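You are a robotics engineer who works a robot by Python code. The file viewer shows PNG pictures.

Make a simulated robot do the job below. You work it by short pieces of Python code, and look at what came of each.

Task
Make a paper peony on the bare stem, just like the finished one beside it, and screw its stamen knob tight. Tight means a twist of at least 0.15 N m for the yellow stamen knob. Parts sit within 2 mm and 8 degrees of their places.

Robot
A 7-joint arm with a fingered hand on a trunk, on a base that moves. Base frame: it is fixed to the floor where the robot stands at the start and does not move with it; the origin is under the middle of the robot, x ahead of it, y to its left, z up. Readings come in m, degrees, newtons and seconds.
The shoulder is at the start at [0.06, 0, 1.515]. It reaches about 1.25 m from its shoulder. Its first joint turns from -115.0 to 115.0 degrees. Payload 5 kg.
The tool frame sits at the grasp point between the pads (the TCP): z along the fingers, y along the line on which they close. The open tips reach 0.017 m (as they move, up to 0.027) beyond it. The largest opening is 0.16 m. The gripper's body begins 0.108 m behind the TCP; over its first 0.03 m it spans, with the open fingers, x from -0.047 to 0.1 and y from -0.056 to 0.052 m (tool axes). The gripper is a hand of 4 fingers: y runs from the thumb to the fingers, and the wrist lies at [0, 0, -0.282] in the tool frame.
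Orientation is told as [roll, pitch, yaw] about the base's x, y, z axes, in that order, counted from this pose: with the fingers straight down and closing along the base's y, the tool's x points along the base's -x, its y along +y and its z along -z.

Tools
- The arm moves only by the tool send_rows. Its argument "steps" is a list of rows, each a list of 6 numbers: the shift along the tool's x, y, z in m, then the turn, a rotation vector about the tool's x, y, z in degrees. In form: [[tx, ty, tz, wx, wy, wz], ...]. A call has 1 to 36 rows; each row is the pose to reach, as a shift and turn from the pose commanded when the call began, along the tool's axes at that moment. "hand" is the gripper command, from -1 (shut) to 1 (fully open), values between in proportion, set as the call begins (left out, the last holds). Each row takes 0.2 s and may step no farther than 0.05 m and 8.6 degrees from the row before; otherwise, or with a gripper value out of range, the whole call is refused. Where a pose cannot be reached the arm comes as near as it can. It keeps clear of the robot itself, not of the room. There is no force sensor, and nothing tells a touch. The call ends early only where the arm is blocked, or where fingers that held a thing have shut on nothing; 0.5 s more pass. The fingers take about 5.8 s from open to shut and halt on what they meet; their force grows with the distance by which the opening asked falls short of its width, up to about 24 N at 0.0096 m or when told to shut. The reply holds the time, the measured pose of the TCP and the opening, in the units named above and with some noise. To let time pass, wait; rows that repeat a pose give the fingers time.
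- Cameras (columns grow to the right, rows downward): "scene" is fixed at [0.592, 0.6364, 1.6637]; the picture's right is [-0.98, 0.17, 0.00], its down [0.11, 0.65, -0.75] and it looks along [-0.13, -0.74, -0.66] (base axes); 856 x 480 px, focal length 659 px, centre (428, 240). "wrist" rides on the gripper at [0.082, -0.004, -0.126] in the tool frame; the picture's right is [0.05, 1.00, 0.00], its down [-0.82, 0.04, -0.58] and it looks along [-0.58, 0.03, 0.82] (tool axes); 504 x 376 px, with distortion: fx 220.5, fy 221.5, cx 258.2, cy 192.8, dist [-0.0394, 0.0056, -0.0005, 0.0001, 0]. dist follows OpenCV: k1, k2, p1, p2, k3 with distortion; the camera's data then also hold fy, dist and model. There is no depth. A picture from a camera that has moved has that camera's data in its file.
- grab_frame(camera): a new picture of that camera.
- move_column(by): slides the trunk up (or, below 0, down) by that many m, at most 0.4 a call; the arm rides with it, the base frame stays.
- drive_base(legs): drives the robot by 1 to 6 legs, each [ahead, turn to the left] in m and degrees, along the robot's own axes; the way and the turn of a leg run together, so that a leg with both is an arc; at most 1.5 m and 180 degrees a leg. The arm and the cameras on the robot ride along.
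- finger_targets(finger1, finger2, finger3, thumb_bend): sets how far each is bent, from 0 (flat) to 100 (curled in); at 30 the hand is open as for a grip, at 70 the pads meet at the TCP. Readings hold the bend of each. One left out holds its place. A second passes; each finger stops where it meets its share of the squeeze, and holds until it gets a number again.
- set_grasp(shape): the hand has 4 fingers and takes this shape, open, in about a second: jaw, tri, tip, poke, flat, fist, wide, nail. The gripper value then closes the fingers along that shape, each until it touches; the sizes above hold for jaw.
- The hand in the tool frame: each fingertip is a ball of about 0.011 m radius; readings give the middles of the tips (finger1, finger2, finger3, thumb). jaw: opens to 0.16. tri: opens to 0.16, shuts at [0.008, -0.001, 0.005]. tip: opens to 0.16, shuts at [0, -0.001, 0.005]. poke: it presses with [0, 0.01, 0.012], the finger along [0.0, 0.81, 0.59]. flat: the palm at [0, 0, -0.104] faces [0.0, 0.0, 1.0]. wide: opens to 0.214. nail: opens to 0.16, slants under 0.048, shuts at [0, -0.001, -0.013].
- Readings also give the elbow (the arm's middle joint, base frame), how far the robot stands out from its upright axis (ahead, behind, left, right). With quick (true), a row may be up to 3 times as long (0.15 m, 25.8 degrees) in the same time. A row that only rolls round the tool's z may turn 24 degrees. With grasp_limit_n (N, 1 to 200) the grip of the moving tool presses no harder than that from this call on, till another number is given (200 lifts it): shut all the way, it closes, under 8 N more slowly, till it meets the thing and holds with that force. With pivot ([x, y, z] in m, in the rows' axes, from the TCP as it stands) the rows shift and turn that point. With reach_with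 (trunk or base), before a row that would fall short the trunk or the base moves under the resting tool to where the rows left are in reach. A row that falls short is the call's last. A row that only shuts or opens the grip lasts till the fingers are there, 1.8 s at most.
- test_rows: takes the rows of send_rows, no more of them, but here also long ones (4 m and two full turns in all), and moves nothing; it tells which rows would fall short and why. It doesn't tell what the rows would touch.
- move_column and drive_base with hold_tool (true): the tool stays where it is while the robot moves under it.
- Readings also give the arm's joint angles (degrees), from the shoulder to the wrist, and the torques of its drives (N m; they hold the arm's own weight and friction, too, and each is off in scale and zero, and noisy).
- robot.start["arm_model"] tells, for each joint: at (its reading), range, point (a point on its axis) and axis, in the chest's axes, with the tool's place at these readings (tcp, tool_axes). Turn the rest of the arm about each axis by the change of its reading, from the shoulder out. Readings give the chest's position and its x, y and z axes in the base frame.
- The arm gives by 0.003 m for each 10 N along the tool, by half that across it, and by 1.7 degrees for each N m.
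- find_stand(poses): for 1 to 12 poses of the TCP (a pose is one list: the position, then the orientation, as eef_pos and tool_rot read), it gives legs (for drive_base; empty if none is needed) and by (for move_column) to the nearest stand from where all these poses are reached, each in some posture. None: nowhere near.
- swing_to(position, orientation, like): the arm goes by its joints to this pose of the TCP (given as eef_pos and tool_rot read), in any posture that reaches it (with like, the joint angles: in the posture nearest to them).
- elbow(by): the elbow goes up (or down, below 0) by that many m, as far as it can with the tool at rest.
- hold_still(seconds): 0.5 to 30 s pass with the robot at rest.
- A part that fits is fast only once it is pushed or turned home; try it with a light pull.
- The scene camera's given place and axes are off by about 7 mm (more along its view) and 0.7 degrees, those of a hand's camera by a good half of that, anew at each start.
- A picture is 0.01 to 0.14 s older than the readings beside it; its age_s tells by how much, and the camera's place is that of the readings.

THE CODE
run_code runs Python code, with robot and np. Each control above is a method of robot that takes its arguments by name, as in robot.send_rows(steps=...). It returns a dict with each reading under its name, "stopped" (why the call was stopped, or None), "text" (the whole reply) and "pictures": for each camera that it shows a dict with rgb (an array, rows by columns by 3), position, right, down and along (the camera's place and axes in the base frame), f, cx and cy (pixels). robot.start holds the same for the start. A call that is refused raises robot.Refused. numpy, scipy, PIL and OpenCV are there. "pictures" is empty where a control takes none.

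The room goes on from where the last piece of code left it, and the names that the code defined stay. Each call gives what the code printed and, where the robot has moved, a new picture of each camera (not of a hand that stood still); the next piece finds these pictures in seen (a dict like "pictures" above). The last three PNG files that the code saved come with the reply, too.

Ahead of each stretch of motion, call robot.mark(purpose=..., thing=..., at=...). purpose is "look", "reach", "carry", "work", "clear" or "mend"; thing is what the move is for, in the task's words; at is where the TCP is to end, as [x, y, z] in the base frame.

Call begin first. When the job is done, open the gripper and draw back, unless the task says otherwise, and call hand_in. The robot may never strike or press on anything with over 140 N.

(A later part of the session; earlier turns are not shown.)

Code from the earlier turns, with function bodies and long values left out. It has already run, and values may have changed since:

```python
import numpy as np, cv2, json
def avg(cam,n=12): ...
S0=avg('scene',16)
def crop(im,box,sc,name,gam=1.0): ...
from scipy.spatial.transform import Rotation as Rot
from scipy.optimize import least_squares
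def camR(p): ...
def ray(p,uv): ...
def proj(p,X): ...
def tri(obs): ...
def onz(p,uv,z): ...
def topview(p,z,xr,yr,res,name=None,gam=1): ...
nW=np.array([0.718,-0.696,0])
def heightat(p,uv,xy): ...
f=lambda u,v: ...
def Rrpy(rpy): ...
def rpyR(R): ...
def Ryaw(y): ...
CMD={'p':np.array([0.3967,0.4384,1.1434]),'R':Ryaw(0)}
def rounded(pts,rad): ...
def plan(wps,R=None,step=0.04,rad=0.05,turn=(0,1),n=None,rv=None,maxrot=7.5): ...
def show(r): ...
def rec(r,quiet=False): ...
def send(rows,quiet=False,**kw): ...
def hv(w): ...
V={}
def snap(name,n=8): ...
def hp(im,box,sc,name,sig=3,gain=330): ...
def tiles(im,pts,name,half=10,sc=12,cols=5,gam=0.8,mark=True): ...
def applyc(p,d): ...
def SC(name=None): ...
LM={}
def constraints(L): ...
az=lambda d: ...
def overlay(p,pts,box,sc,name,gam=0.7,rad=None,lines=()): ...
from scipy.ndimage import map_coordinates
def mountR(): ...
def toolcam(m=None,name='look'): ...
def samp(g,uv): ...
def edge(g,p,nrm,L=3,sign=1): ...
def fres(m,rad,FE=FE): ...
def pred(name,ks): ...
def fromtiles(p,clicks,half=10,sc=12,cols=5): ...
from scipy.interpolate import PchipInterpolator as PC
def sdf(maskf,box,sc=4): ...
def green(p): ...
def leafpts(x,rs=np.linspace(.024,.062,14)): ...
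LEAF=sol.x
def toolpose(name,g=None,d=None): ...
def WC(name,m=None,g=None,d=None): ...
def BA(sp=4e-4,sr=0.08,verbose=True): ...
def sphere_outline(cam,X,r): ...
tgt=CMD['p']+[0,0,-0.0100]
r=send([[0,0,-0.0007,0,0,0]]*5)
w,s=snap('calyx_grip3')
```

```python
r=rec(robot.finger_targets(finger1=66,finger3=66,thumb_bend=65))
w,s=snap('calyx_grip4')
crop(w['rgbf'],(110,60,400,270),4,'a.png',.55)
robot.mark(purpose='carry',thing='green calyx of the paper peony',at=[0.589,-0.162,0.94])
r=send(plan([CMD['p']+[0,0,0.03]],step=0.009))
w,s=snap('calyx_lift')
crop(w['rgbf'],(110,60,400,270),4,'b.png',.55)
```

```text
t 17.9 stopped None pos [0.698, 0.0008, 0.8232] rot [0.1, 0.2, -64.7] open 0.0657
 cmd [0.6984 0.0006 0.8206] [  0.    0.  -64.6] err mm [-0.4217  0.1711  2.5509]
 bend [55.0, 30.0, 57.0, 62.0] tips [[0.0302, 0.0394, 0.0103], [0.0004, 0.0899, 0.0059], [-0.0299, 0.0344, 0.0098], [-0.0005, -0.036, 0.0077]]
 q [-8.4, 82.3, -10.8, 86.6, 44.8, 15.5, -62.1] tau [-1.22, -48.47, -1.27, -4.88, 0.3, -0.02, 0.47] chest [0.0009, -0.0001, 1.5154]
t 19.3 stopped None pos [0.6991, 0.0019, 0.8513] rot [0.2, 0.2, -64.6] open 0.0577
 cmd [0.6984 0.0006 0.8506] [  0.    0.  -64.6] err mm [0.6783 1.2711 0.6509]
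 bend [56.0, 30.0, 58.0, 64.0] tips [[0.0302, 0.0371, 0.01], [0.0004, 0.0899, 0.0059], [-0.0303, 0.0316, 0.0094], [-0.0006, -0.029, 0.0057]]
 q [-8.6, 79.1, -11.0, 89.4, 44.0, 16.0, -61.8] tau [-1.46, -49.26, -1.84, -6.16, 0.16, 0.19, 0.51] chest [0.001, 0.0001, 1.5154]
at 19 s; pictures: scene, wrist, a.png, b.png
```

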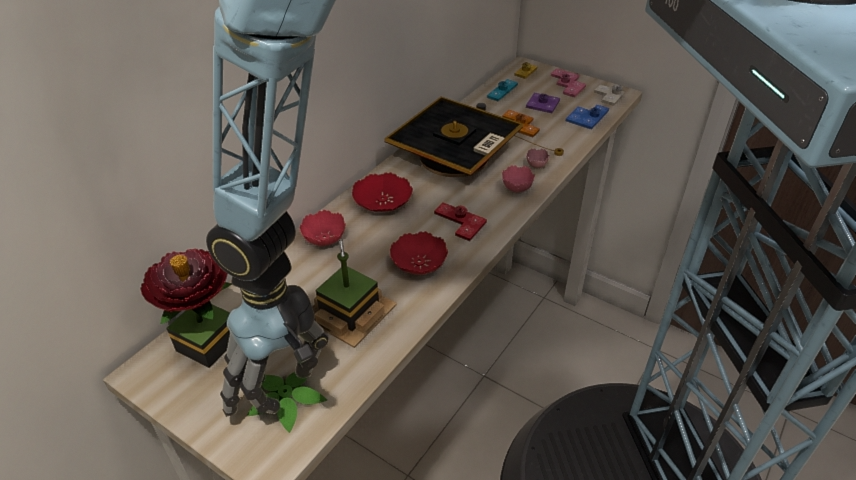

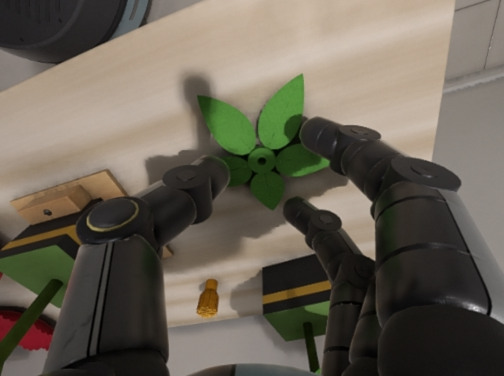

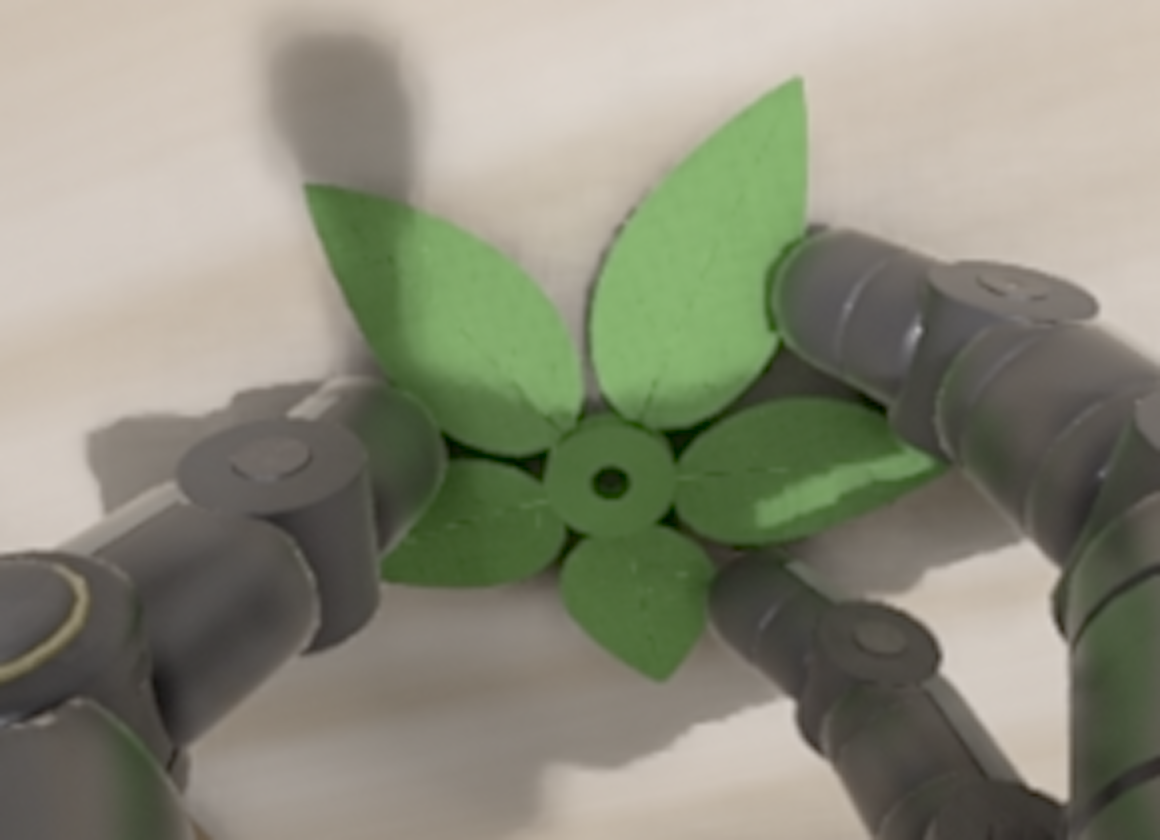

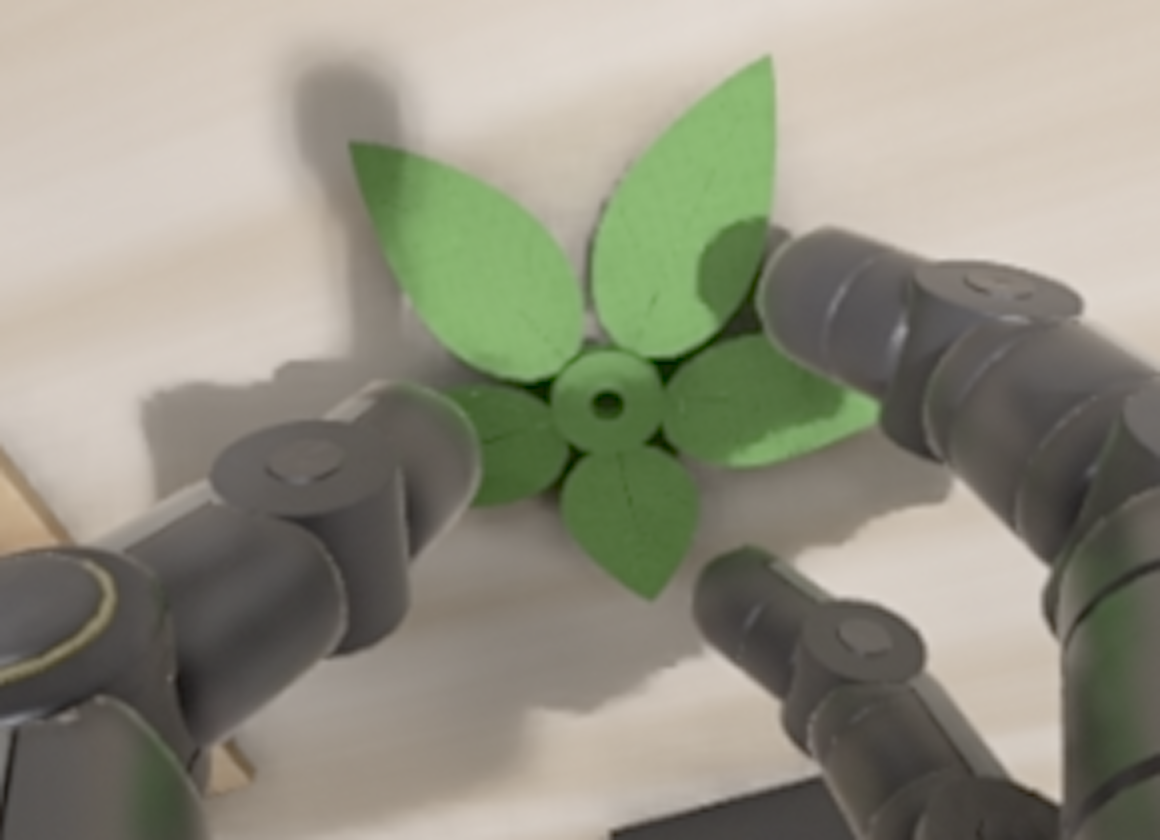

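```python
def find_edges(g,uv,nr,L=2.5,sign=1):
    t=np.arange(-L,L+.01,0.125); P=uv[:,None,:]+t[None,:,None]*nr[:,None,:]
    y=map_coordinates(g,[P[...,1]-0.5,P[...,0]-0.5],order=3,mode='nearest'); d=np.gradient(y,axis=1)*8
    d=np.abs(d) if sign==0 else d*sign
    i=d.argmax(1); mx=d.max(1); wg=np.clip(d-0.5*mx[:,None],0,None)*(np.abs(t[None]-t[i][:,None])<1.6)+1e-9
    o=(wg*t).sum(1)/wg.sum(1); return uv+nr*o[:,None],mx,(i>1)&(i<len(t)-2)
RS=np.linspace(.024,.063,20)
def leafloc(x):
    wd=PC([.02,.028,.036,.045,.055,.0655],np.r_[x[:5],x[8]])(RS); h=PC([.02,.036,.05,.066],np.r_[x[5:8],x[9]])(RS); out=[]
    for i in range(5):
        for sg in (1,-1): out.append(Rot.from_euler('z',72*i,degrees=True).apply(np.c_[RS,sg*wd,h-0.017])[::sg])
    return np.array(out)
def posed(P,q): return (Rot.from_euler('xy',q[3:5],degrees=True)*Rot.from_euler('z',q[5],degrees=True)).apply(P.reshape(-1,3)).reshape(P.shape)+q[:3]
def cal_edges(c,P,L):
    uv=proj(c,P.reshape(-1,3)).reshape(10,-1,2); tg=np.gradient(uv,axis=1); tg/=np.linalg.norm(tg,axis=2,keepdims=True)
    nr=np.stack([tg[...,1],-tg[...,0]],-1).reshape(-1,2); uv=uv.reshape(-1,2)
    a=c['rgbf']; e,mx,ok=find_edges(a[...,2]*.6+a[...,0]*.4,uv,nr,L); G=green(c)
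    ok&=(mx>4)&(samp(G,e-2.5*nr)>0.05)&(samp(G,e+3*nr)<0.05)
    return e,nr,ok
x=np.r_[LEAF,0.0005,0]; x[:5]-=0.0007; q0=np.r_[LM['ch'],0,0,25.4]
cams=[SC(),WC('calyx_pre'),WC('calyx_low'),WC('look')]
for it in range(3):
    E=[cal_edges(c,posed(leafloc(x),q0),2.5) for c in cams]
    def f(z):
        P=posed(leafloc(z[:10]),np.r_[q0[:5],z[10]]).reshape(-1,3)
        return np.concatenate([((proj(c,P)-e)*n).sum(1)[ok] for c,(e,n,ok) in zip(cams,E)])
    sol=least_squares(f,np.r_[x,q0[5]],x_scale=[1e-3]*10+[1],loss='soft_l1',f_scale=.2); x=sol.x[:10]; q0[5]=sol.x[10]
print(x*1e3,q0,np.median(abs(sol.fun)),[e[2].sum() for e in E]); LEAF2=x; CALX=leafloc(x)
def fit_calyx(cams,q,free=range(6),Ls=(6,4,2.5,2)):
    q=np.array(q,float); free=list(free)
    for L in Ls:
        E=[cal_edges(c,posed(CALX,q),L) for c in cams]
        def f(z):
            qq=q.copy(); qq[free]=z; P=posed(CALX,qq).reshape(-1,3)
            return np.concatenate([((proj(c,P)-e)*n).sum(1)[ok] for c,(e,n,ok) in zip(cams,E)])
        sol=least_squares(f,q[free],x_scale=np.array([1e-3]*3+[1]*3)[free],loss='cauchy',f_scale=L/8); q[free]=sol.x
    return q,np.median(abs(sol.fun)).round(2),[int(e[2].sum()) for e in E]
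q=q0.copy(); QC={}
for n in ['calyx_pre','calyx_low','calyx_grip','calyx_grip2','calyx_grip3','calyx_grip4','calyx_lift']:
    q,e,k=fit_calyx([WC(n)],q); QC[n]=q.copy(); print(n,q,e,k)
for n in ['calyx_grip2','calyx_grip3','calyx_grip4']:
    tp,tR=toolpose(n); P=(posed(CALX,QC[n]).reshape(-1,3)-tp)@tR
    for i in (0,2,3):
        b=np.array(V[n]['r']['fingertips'][i]); d=np.linalg.norm(P-b,axis=1); print(n,i,d.min().round(4),(P[d.argmin()]-b)/d.min())
```

```text
[11.2345 15.6402 14.7588 12.1475  7.3767 10.1774  7.1552  3.3212  0.3491 -0.0475] [ 0.6982  0.0003  0.8158  0.      0.     25.4222] 0.1508096867630937 [np.int64(185), np.int64(197), np.int64(178), np.int64(24)]
calyx_pre [ 0.6981  0.0002  0.8162  0.0616  0.0342 25.4612] 0.12 [194]
calyx_low [ 0.6983  0.0002  0.8156 -0.0291  0.2447 25.3299] 0.12 [173]
calyx_grip [ 0.6987 -0.0001  0.8155 -0.1128  0.4697 25.3626] 0.12 [145]
calyx_grip2 [ 0.7004  0.0005  0.8152  0.2721  0.0616 21.9491] 0.14 [130]
calyx_grip3 [ 0.702   0.0009  0.8155  0.1975  0.2149 21.4903] 0.14 [123]
calyx_grip4 [ 0.7025  0.0011  0.8153  0.2318  0.2113 21.6937] 0.12 [122]
calyx_lift [ 0.7015  0.0001  0.8172  2.5856 -2.4983 21.254 ] 0.32 [131]
calyx_grip2 0 0.0167 [ 0.0442 -0.9378  0.3445]
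calyx_grip2 2 0.0105 [ 0.013  -0.8908  0.4543]
calyx_grip2 3 0.0095 [-0.5652  0.5633  0.6026]
calyx_grip3 0 0.013 [-0.0538 -0.9145  0.401 ]
calyx_grip3 2 0.0108 [ 0.0291 -0.8516  0.5234]
calyx_grip3 3 0.0097 [-0.4161  0.6201  0.6651]
calyx_grip4 0 0.0098 [-0.1162 -0.8264  0.551 ]
calyx_grip4 2 0.0091 [ 0.1271 -0.846   0.5178]
calyx_grip4 3 0.0095 [-0.5341  0.4686  0.7037]
at 19 s; pictures: none, as the robot has not moved
```

```python
eT=np.array([0.696,0.718,0])
def profile(c,z,s0,s1,n0,n1):
    S,N=np.meshgrid(np.arange(s0,s1,.001),np.arange(n0,n1,.0005)); P=S[...,None]*eT+N[...,None]*nW+[0,0,z]
    uv=proj(c,P.reshape(-1,3)); g=np.log(map_coordinates(c['rgbf'][...,2],[uv[:,1]-.5,uv[:,0]-.5],order=1).reshape(S.shape)+1)
    return g
from scipy.ndimage import gaussian_filter
sc_,nc_=LM['ch']@eT,LM['ch']@nW; print(sc_,nc_)
for nm,reg in {'a':(sc_+.08,sc_+.105,nc_-.09,nc_-.03),'b':(sc_-.12,sc_-.08,nc_-.09,nc_-.02),'c':(sc_+.04,sc_+.07,nc_-.09,nc_-.035)}.items():
    for va,vb in [(SC(),WC('calyx_pre'))]:
        out=[]
        for z in np.arange(.792,.805,.001):
            a,b=[profile(c,z,*reg).mean(1) for c in (va,vb)]; a=gaussian_filter(a,3)-gaussian_filter(a,20); b=gaussian_filter(b,3)-gaussian_filter(b,20)
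            out.append(np.corrcoef(a,b)[0,1])
        print(nm,np.round(out,3),.792+.001*np.argmax(out))
q,e,k=fit_calyx([WC('calyx_lift'),SC('calyx_lift')],[.7022,.001,.8158,0,0,21.5],Ls=(4,3,2.5,2,2)); print(q,e,k); qc=q
overlay(WC('calyx_lift'),[],(160,60,360,220),5,'a.png',lines=posed(CALX,q))
```

```text
0.4861610623049966 0.5011335118483958
a [-0.268 -0.243 -0.217 -0.205 -0.192 -0.173 -0.156 -0.136 -0.11  -0.079 -0.043 -0.     0.048  0.102] 0.805
b [0.397 0.408 0.419 0.429 0.438 0.444 0.447 0.447 0.446 0.443 0.44  0.437 0.435 0.432] 0.799
c [-0.366 -0.338 -0.308 -0.277 -0.247 -0.216 -0.185 -0.155 -0.126 -0.098 -0.074 -0.054 -0.036 -0.02 ] 0.805
[ 0.7029  0.0003  0.8147 -0.3862  0.0005 20.8995] 0.25 [112, 122]
at 19 s; pictures: a.png
```

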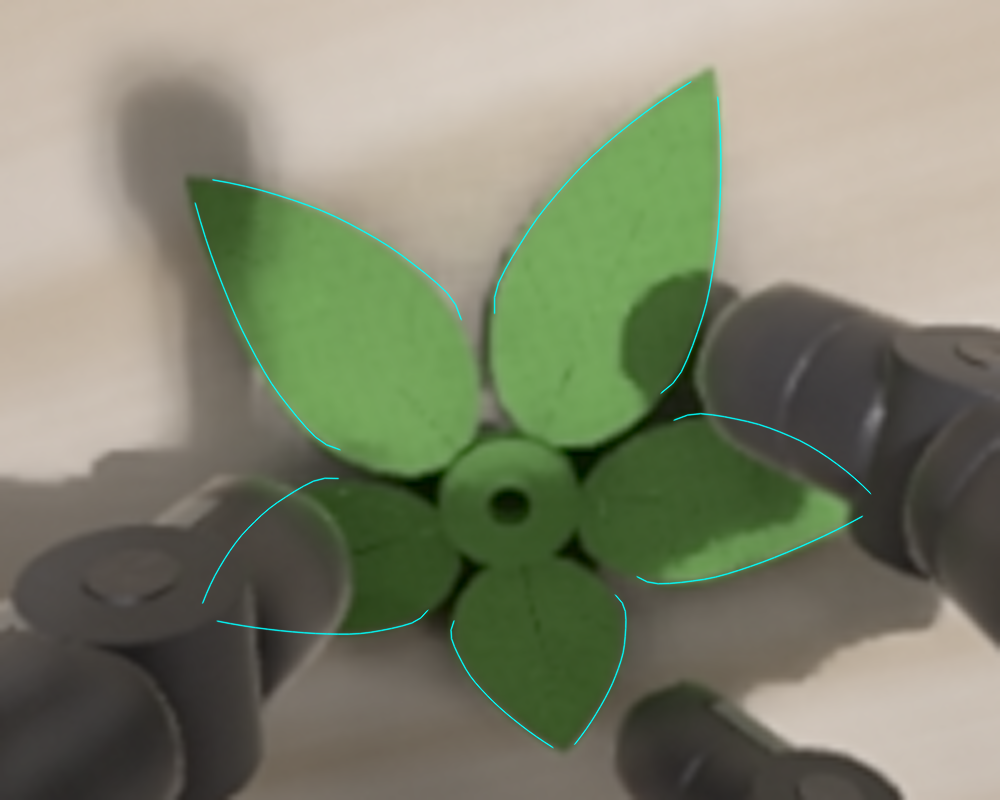

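```python
Rg=Ryaw(21.2-90)@Rot.from_euler('x',-1.5,degrees=True).as_matrix()
tgt=np.array([0.7026,0.0008,0.8175])
robot.mark(purpose='mend',thing='green calyx of the paper peony',at=tgt.tolist())
r=rec(robot.finger_targets(finger1=53,finger3=53,thumb_bend=49))
r=send(plan([tgt],Rg,step=0.008,turn=(0,.7)),grasp_limit_n=8)
w,s=snap('cg5')
print(fit_calyx([WC('cg5')],qc)); print(fit_calyx([SC('cg5')],np.r_[qc[:2],.8158,0,0,qc[5]],free=[0,1,5],Ls=(2,2,2)))
crop(w['rgbf'],(110,60,400,270),4,'a.png',.55)
```

```text
t 20.5 stopped None pos [0.6994, 0.0018, 0.8511] rot [0.1, 0.2, -64.6] open 0.067
 cmd [0.6984 0.0006 0.8506] [  0.    0.  -64.6] err mm [0.9783 1.1711 0.4509]
 bend [55.0, 30.0, 57.0, 59.0] tips [[0.0295, 0.039, 0.0093], [0.0004, 0.0899, 0.0059], [-0.0301, 0.035, 0.0086], [0.0001, -0.0371, 0.0056]]
 q [-8.7, 79.1, -11.1, 89.3, 44.0, 16.1, -61.7] tau [-0.94, -48.93, -1.29, -5.69, 0.18, 0.12, 0.5] chest [0.0011, 0.0, 1.5154]
t 22.4 stopped None pos [0.7022, 0.0002, 0.8189] rot [1.5, -0.1, -68.9] open 0.0884
 cmd [0.7026 0.0008 0.8175] [  1.5   0.  -68.8] err mm [-0.4 -0.6  1.4]
 bend [53.0, 30.0, 53.0, 49.0] tips [[0.0305, 0.0436, 0.0059], [0.0004, 0.0899, 0.0059], [-0.0306, 0.044, 0.007], [-0.0001, -0.055, 0.0041]]
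 q [-7.5, 82.5, -9.7, 86.4, 45.7, 13.9, -59.5] tau [-0.94, -47.94, 0.34, -5.34, 0.31, 0.46, 0.47] chest [0.0011, 0.0, 1.5154]
(array([ 0.7029,  0.0015,  0.8157,  0.4076,  0.1463, 21.0588]), np.float64(0.13), [153])
(array([ 0.703 ,  0.0014,  0.8158,  0.    ,  0.    , 20.8865]), np.float64(0.17), [127])
at 22 s; pictures: scene, wrist, a.png
```

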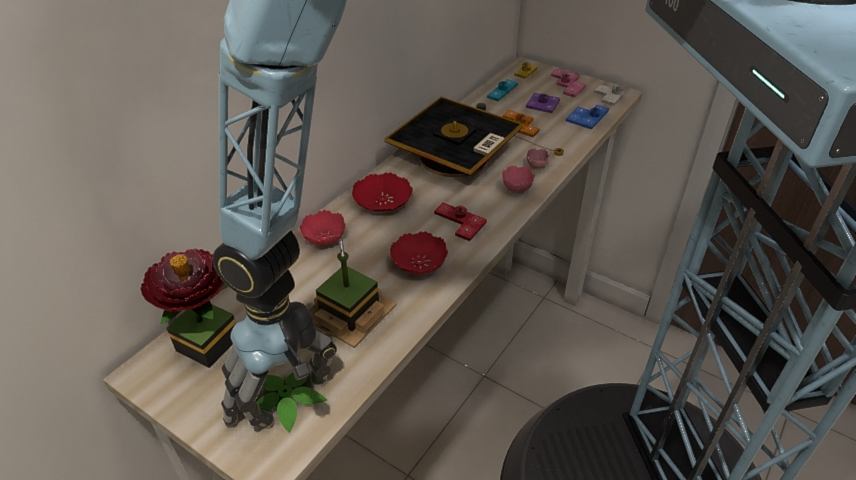

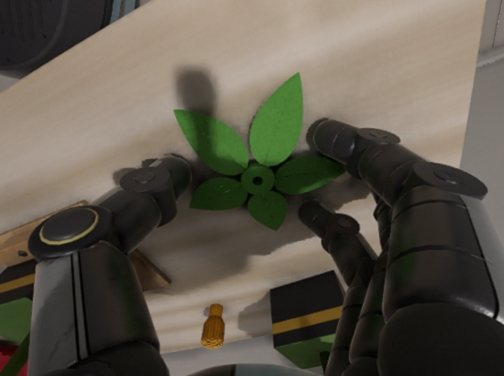

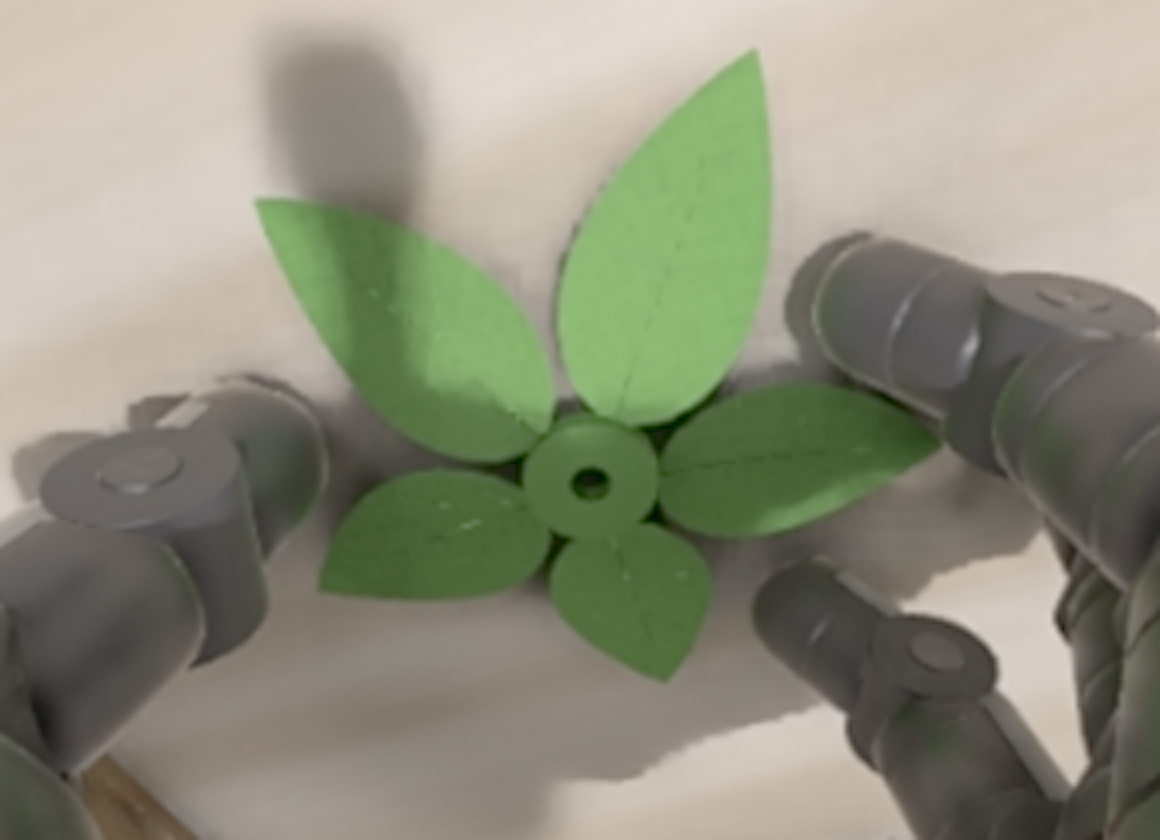

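```python
tgt=np.array([0.7029,0.0014,0.8145])
r=send(plan([tgt],n=2))
w,s=snap('cg6')
qc=np.array([.703,.0014,.8158,0,0,21])
print(fit_calyx([WC('cg6')],qc))
crop(w['rgbf'],(110,60,400,270),4,'a.png',.55)
```

```text
t 23.2 stopped None pos [0.7017, 0.0003, 0.8192] rot [0.8, -0.1, -68.9] open 0.0881
 cmd [0.7029 0.0014 0.8145] [  1.5   0.  -68.8] err mm [-1.2 -1.1  4.7]
 bend [53.0, 30.0, 53.0, 47.0] tips [[0.0305, 0.0436, 0.0059], [0.0004, 0.0899, 0.0059], [-0.0306, 0.044, 0.007], [0.0006, -0.0542, 0.0053]]
 q [-8.2, 82.7, -10.6, 86.0, 45.6, 14.9, -58.7] tau [-1.62, -43.61, 0.48, -4.61, 0.42, 0.2, 0.52] chest [0.0006, -0.0001, 1.5155]
(array([ 0.7036,  0.002 ,  0.8124,  0.5293, -0.2724, 21.1144]), np.float64(0.16), [157])
at 23 s; pictures: scene, wrist, a.png
```

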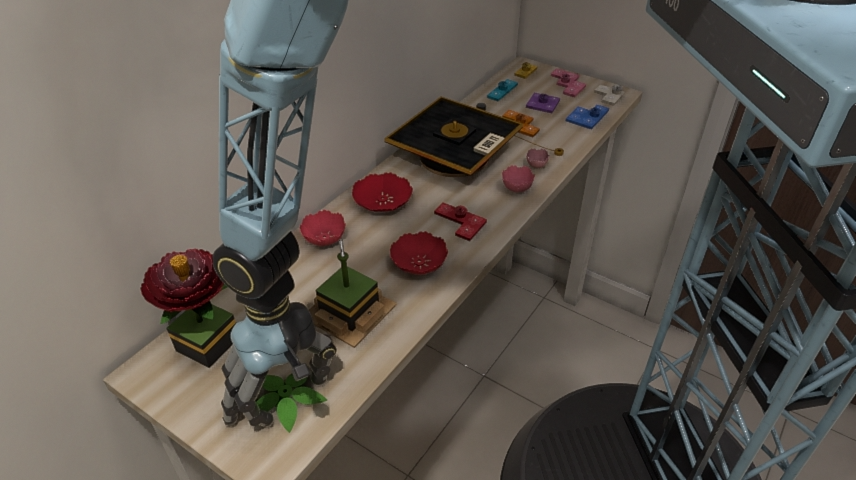

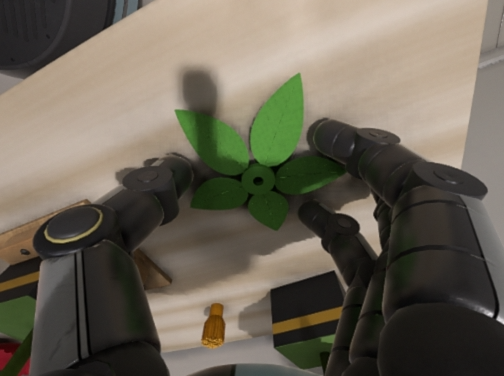

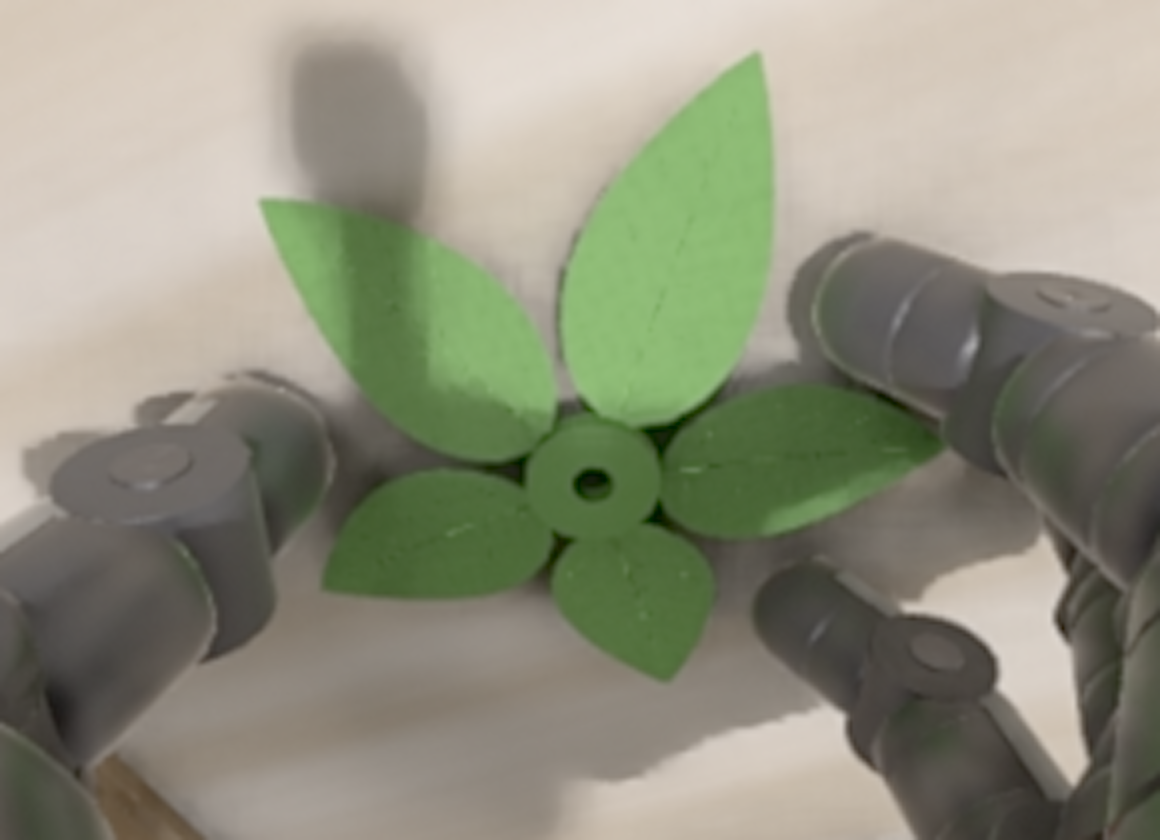

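```python
tgt=np.array([0.7029,0.0014,0.8160])
r=send(plan([tgt],Ryaw(-69),n=2))
r=rec(robot.finger_targets(finger1=66,finger3=66,thumb_bend=62))
w,s=snap('cg7')
print(fit_calyx([WC('cg7')],qc))
crop(w['rgbf'],(110,60,400,270),4,'a.png',.55)
```

```text
t 24.4 stopped None pos [0.7038, 0.0005, 0.8188] rot [0.0, -0.2, -69.1] open 0.087
 cmd [0.7029 0.0014 0.816 ] [  0.   0. -69.] err mm [ 0.9 -0.9  2.8]
 bend [53.0, 30.0, 53.0, 47.0] tips [[0.0305, 0.0436, 0.0059], [0.0004, 0.0899, 0.0059], [-0.0296, 0.0451, 0.0057], [0.001, -0.0526, 0.0054]]
 q [-9.3, 83.1, -11.9, 85.2, 45.4, 16.7, -57.2] tau [0.05, -48.3, -1.98, -4.64, 0.36, 0.08, 0.46] chest [0.0008, 0.0001, 1.5154]
t 25.8 stopped None pos [0.7036, 0.0004, 0.8193] rot [0.2, 0.2, -69.3] open 0.0781
 cmd [0.7029 0.0014 0.816 ] [  0.   0. -69.] err mm [ 0.7 -1.   3.3]
 bend [53.0, 30.0, 52.0, 56.0] tips [[0.0304, 0.0436, 0.0085], [0.0004, 0.0899, 0.0059], [-0.03, 0.0444, 0.0072], [0.0002, -0.0435, 0.0066]]
 q [-8.9, 82.9, -11.5, 85.4, 45.5, 16.4, -57.5] tau [-1.1, -43.81, -1.45, -4.64, 0.13, 0.47, 0.49] chest [0.0007, -0.0001, 1.5154]
(array([ 0.7027,  0.0013,  0.8134,  0.1613,  0.2708, 21.3401]), np.float64(0.16), [146])
at 26 s; pictures: scene, wrist, a.png
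```

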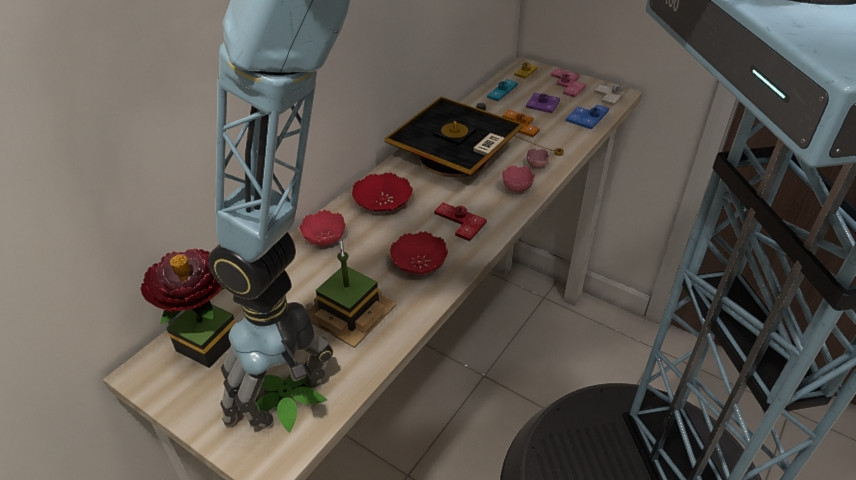

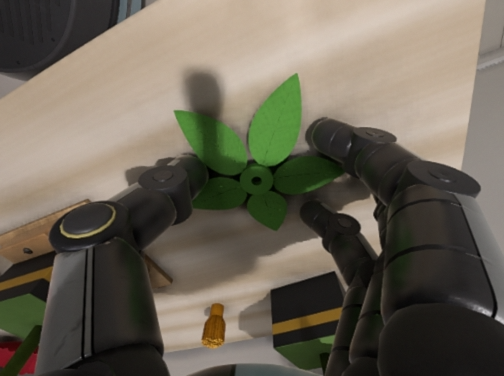

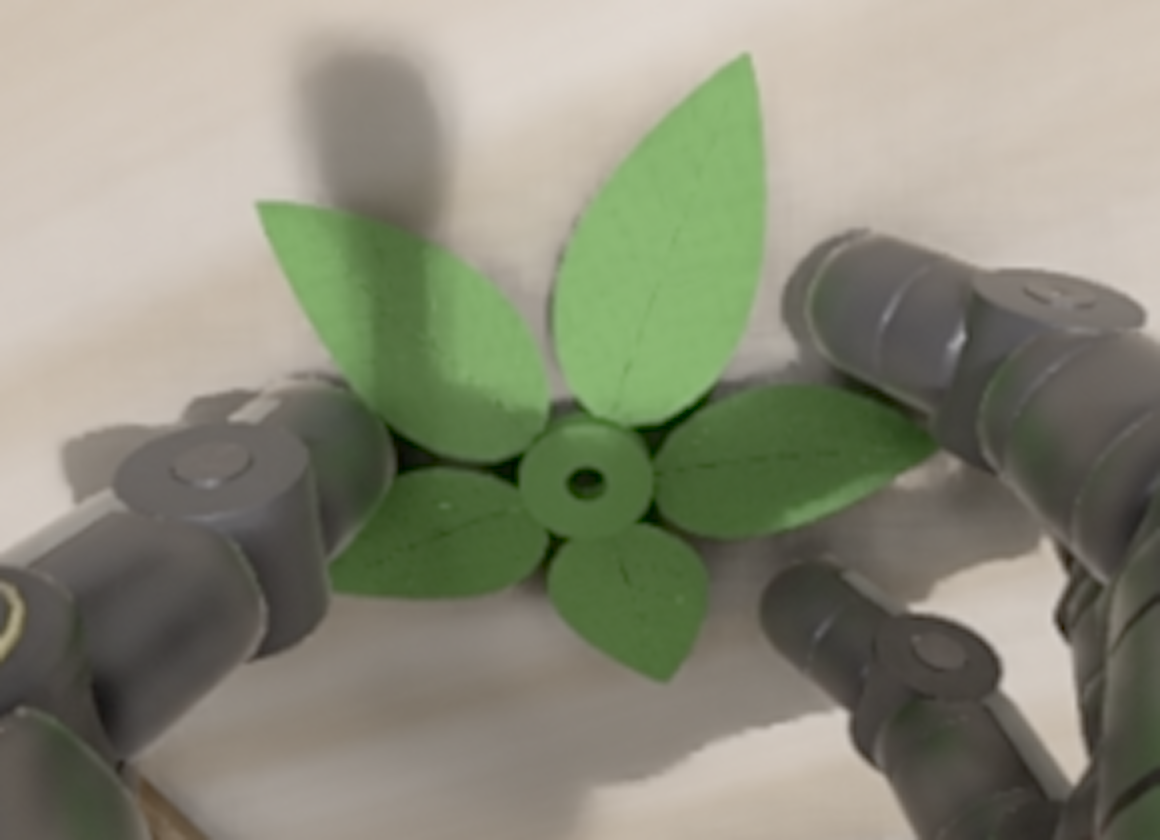

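```python
r=send(plan([[0.7029,0.0014,0.8186]],n=2))
r=rec(robot.finger_targets(finger1=66,finger3=66))
w,s=snap('cg8')
def gripinfo(n,q):
    q,e,k=fit_calyx([WC(n)],q); print(q,e,k)
    tp,tR=toolpose(n); P=(posed(CALX,q).reshape(-1,3)-tp)@tR
    for i in (0,2,3):
        b=np.array(V[n]['r']['fingertips'][i]); d=np.linalg.norm(P-b,axis=1); print(n,i,d.min().round(4),(P[d.argmin()]-b)*1e3)
    return q
q=gripinfo('cg8',qc)
crop(w['rgbf'],(110,60,400,270),4,'a.png',.55)
```

```text
t 26.7 stopped None pos [0.7035, 0.0004, 0.8195] rot [0.1, 0.1, -69.3] open 0.0757
 cmd [0.7029 0.0014 0.8186] [  0.   0. -69.] err mm [ 0.6 -1.   0.9]
 bend [53.0, 30.0, 52.0, 57.0] tips [[0.0294, 0.0428, 0.008], [0.0004, 0.0899, 0.0059], [-0.03, 0.0444, 0.0072], [-0.0004, -0.0425, 0.0063]]
 q [-9.1, 82.9, -11.7, 85.4, 45.4, 16.5, -57.3] tau [-1.53, -47.86, -1.96, -5.69, 0.2, 0.3, 0.41] chest [0.001, 0.0, 1.5153]
t 27.5 stopped None pos [0.7038, 0.0005, 0.8197] rot [0.1, -0.1, -69.2] open 0.072
 cmd [0.7029 0.0014 0.8186] [  0.   0. -69.] err mm [ 0.9 -0.9  1.1]
 bend [55.0, 30.0, 56.0, 57.0] tips [[0.0297, 0.0395, 0.0077], [0.0004, 0.0899, 0.0059], [-0.0298, 0.0381, 0.0074], [-0.0003, -0.0404, 0.0057]]
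 q [-9.2, 82.8, -11.7, 85.5, 45.4, 16.4, -57.3] tau [-0.97, -47.67, -2.01, -4.81, 0.28, 0.26, 0.5] chest [0.001, -0.0001, 1.5154]
[ 0.7036  0.0021  0.8154  0.249   0.4308 20.8242] 0.12 [136]
cg8 0 0.0144 [  0.7054 -13.3095   5.3986]
cg8 2 0.0135 [  0.2191 -12.0833   6.0416]
cg8 3 0.0106 [-5.6497  6.2104  6.4366]
at 28 s; pictures: scene, wrist, a.png
```

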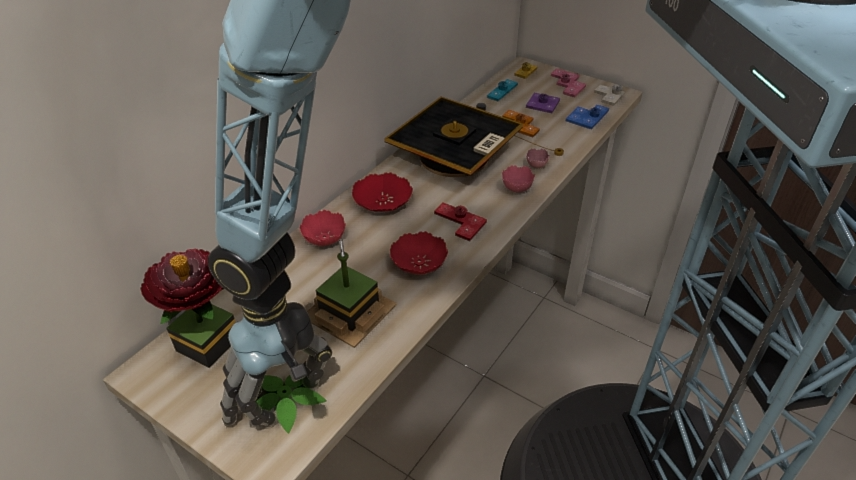

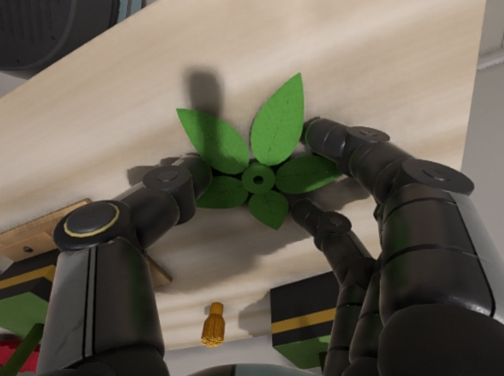

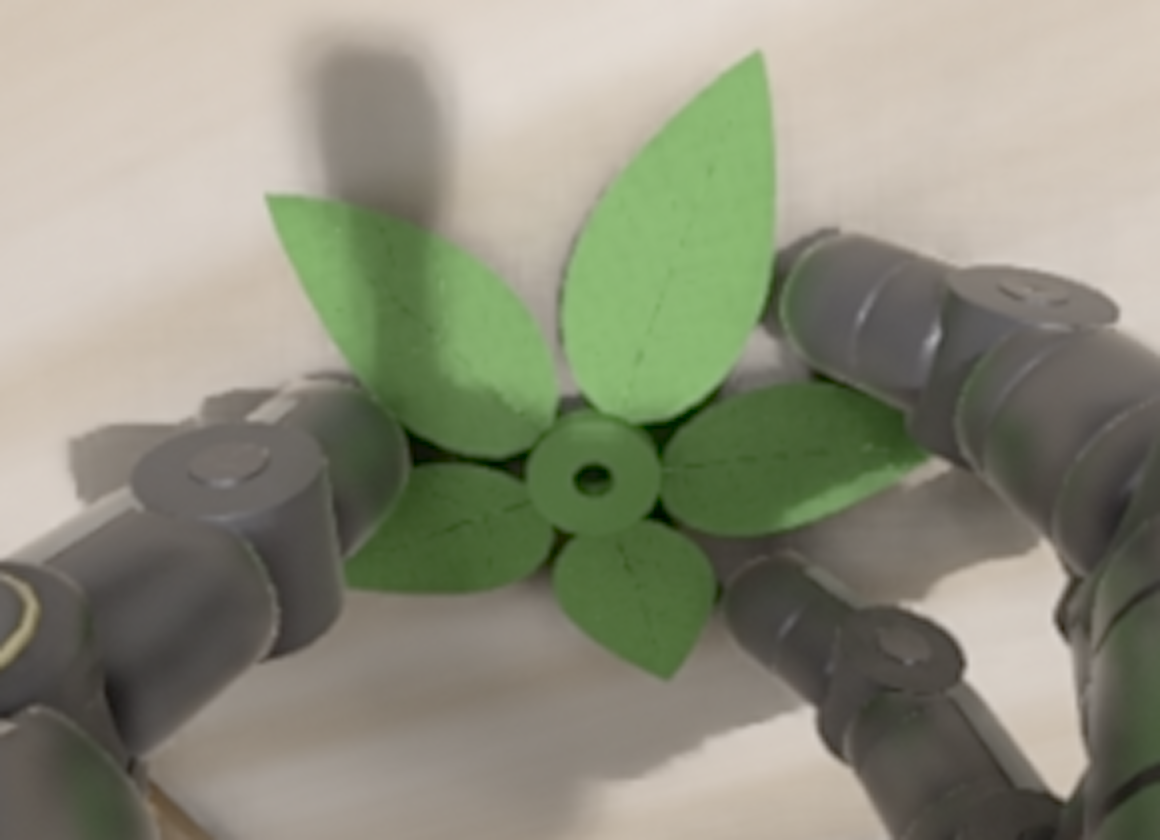

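```python
r=rec(robot.hold_still(seconds=2))
w,s=snap('cg9')
q=gripinfo('cg9',q)
crop(w['rgbf'],(110,60,400,270),4,'a.png',.55)
```

```text
t 29.5 stopped None pos [0.7038, 0.0004, 0.8198] rot [0.1, -0.1, -69.2] open 0.072
 cmd [0.7029 0.0014 0.8186] [  0.   0. -69.] err mm [ 0.9 -1.   1.2]
 bend [55.0, 30.0, 57.0, 57.0] tips [[0.0297, 0.0395, 0.0077], [0.0004, 0.0899, 0.0059], [-0.0302, 0.035, 0.0083], [-0.0003, -0.0404, 0.0057]]
 q [-9.2, 82.8, -11.7, 85.5, 45.4, 16.4, -57.3] tau [-1.02, -47.88, -2.0, -4.8, 0.17, 0.35, 0.45] chest [0.001, 0.0, 1.5154]
[ 0.7032  0.0019  0.8153  0.3377  0.4439 20.4618] 0.15 [134]
cg9 0 0.0147 [  0.4659 -13.6194   5.3996]
cg9 2 0.011 [ 0.3824 -9.6731  5.2327]
cg9 3 0.0102 [-5.5073  5.6711  6.51  ]
at 30 s; pictures: scene, wrist, a.png
```

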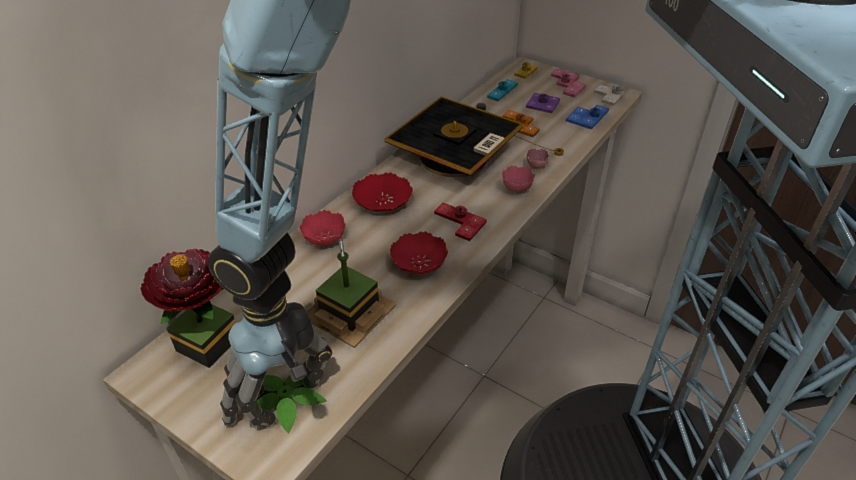

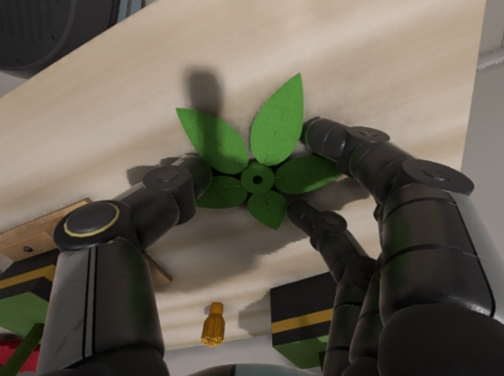

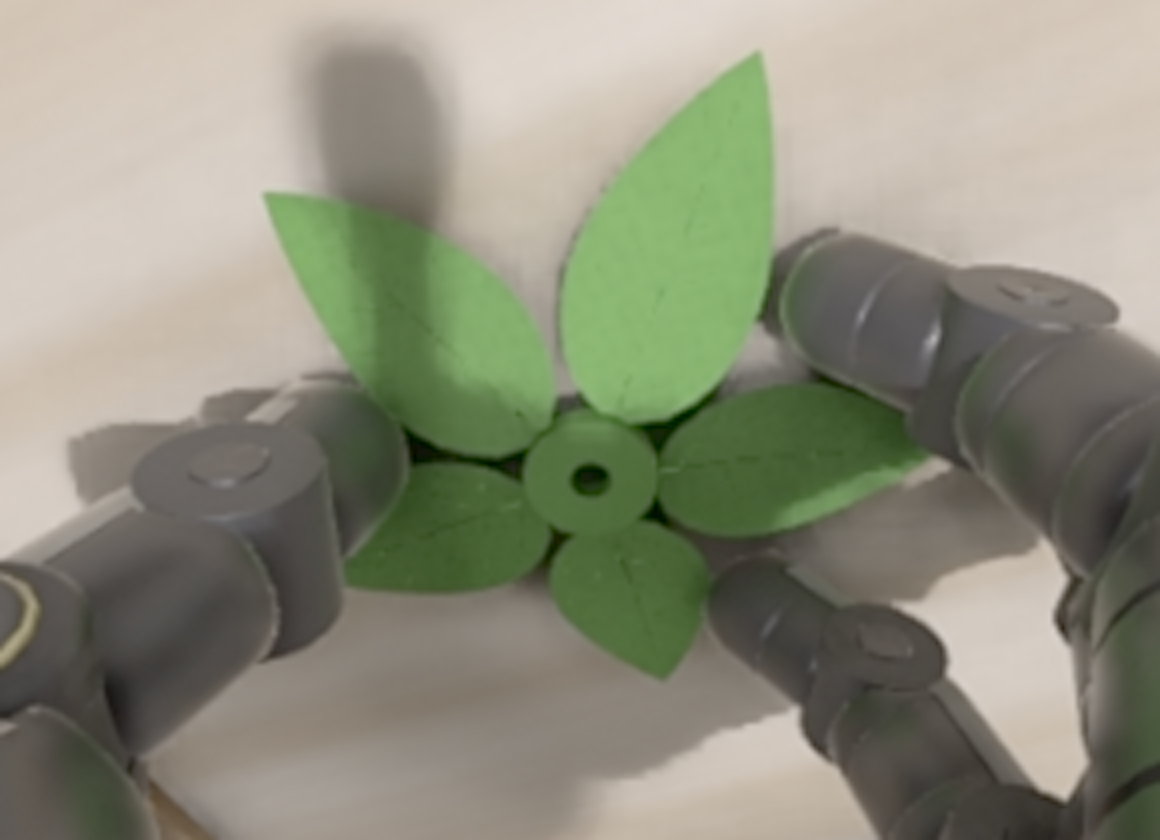

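```python
r=rec(robot.finger_targets(finger1=68,finger3=68,thumb_bend=66))
w,s=snap('cg10')
q=gripinfo('cg10',q)
crop(w['rgbf'],(110,60,400,270),4,'a.png',.55)
```

```text
t 30.6 stopped None pos [0.7048, 0.0016, 0.8218] rot [0.2, 0.0, -69.3] open 0.0634
 cmd [0.7029 0.0014 0.8186] [  0.   0. -69.] err mm [1.9 0.2 3.2]
 bend [56.0, 30.0, 57.0, 60.0] tips [[0.0299, 0.037, 0.0095], [0.0004, 0.0899, 0.0059], [-0.0303, 0.036, 0.0091], [0.0002, -0.0348, 0.0045]]
 q [-9.1, 82.7, -11.6, 85.6, 45.5, 16.4, -57.4] tau [-1.46, -45.34, -1.64, -4.72, 0.0, 0.23, 0.43] chest [0.0007, 0.0, 1.5154]
[ 0.7062  0.0025  0.814   0.1028  0.538  19.1555] 0.11 [122]
cg10 0 0.009 [-0.8904 -7.4341  5.0505]
cg10 2 0.0101 [-0.6467 -8.3544  5.6776]
cg10 3 0.0106 [-4.4387  4.5349  8.4337]
at 31 s; pictures: scene, wrist, a.png
```

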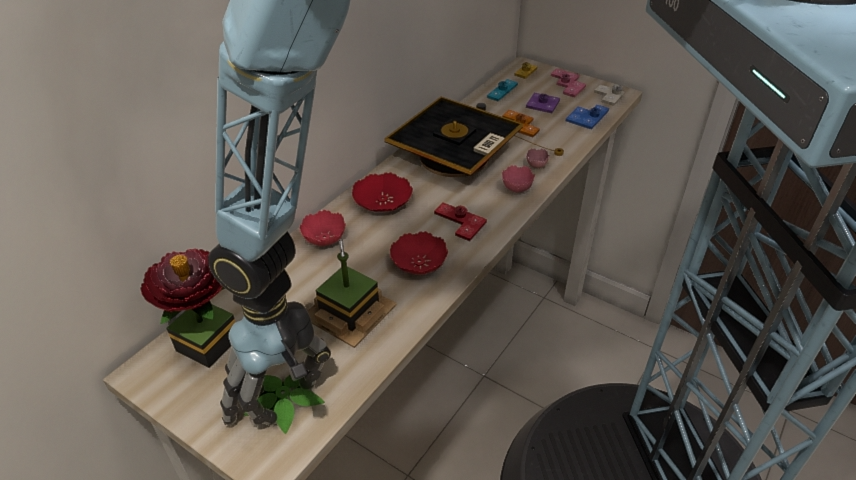

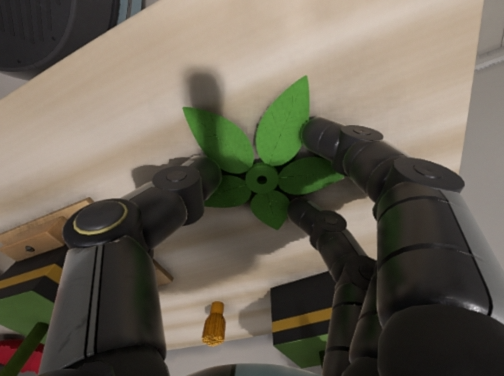

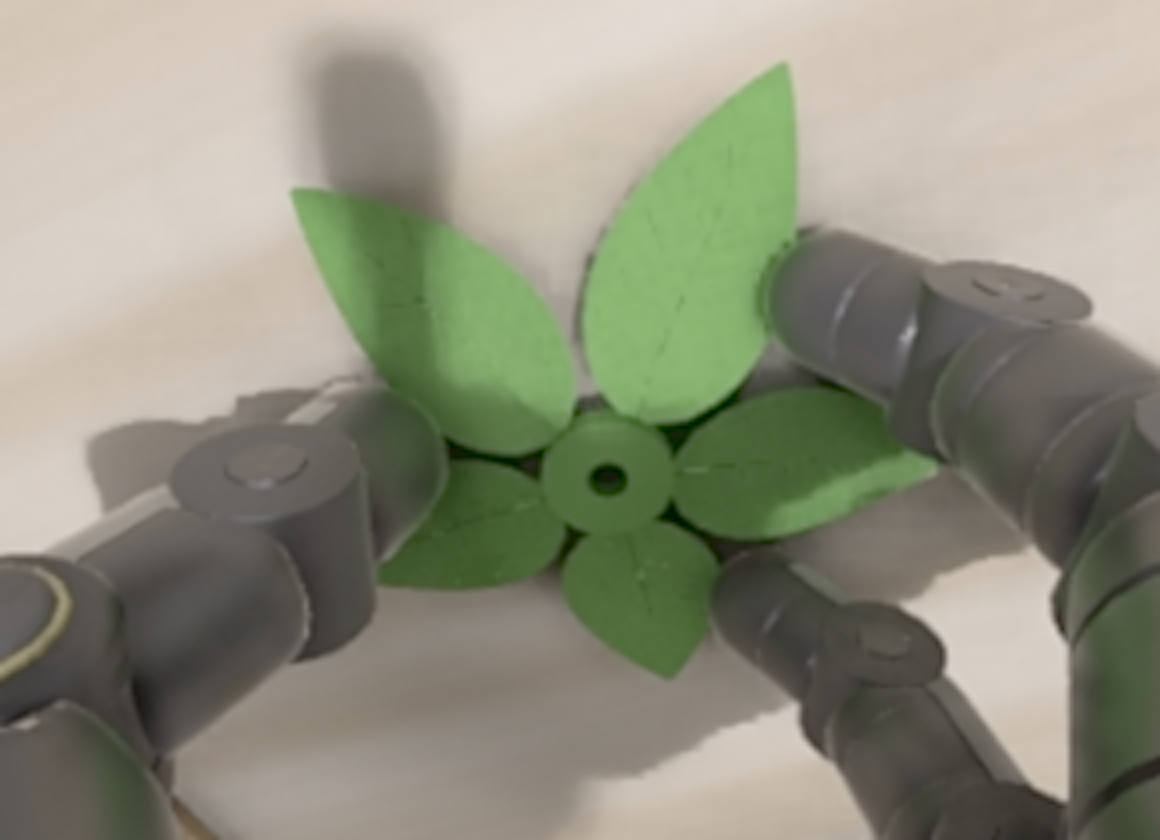

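```python
r=send(plan([CMD['p']+[0,0,0.008]],n=4))
w,s=snap('cg11')
q=gripinfo('cg11',np.r_[q[:2],0.818,q[3:]])
crop(w['rgbf'],(110,60,400,270),4,'a.png',.55)
crop(S0['rgbf'],(268,375,308,405),28,'b.png',.7)
```

```text
t 31.8 stopped None pos [0.7039, 0.0013, 0.8269] rot [0.0, 0.0, -69.2] open 0.0536
 cmd [0.7029 0.0014 0.8266] [  0.   0. -69.] err mm [ 1.  -0.1  0.3]
 bend [59.0, 30.0, 58.0, 62.0] tips [[0.0299, 0.033, 0.0084], [0.0004, 0.0899, 0.0059], [-0.0303, 0.0328, 0.0084], [0.0002, -0.0291, 0.0049]]
 q [-9.3, 82.0, -11.9, 86.2, 45.2, 16.7, -57.2] tau [-1.07, -48.29, -1.82, -5.76, 0.2, 0.2, 0.59] chest [0.001, 0.0001, 1.5154]
[ 0.7048  0.0018  0.8163  2.0569 -1.8502 18.9739] 0.3 [126]
cg11 0 0.011 [-0.9591 -4.4807 10.0405]
cg11 2 0.0128 [ 1.3566 -6.5959 10.8983]
cg11 3 0.0146 [-1.9442  3.4441 14.0958]
at 32 s; pictures: scene, wrist, a.png, b.png
```

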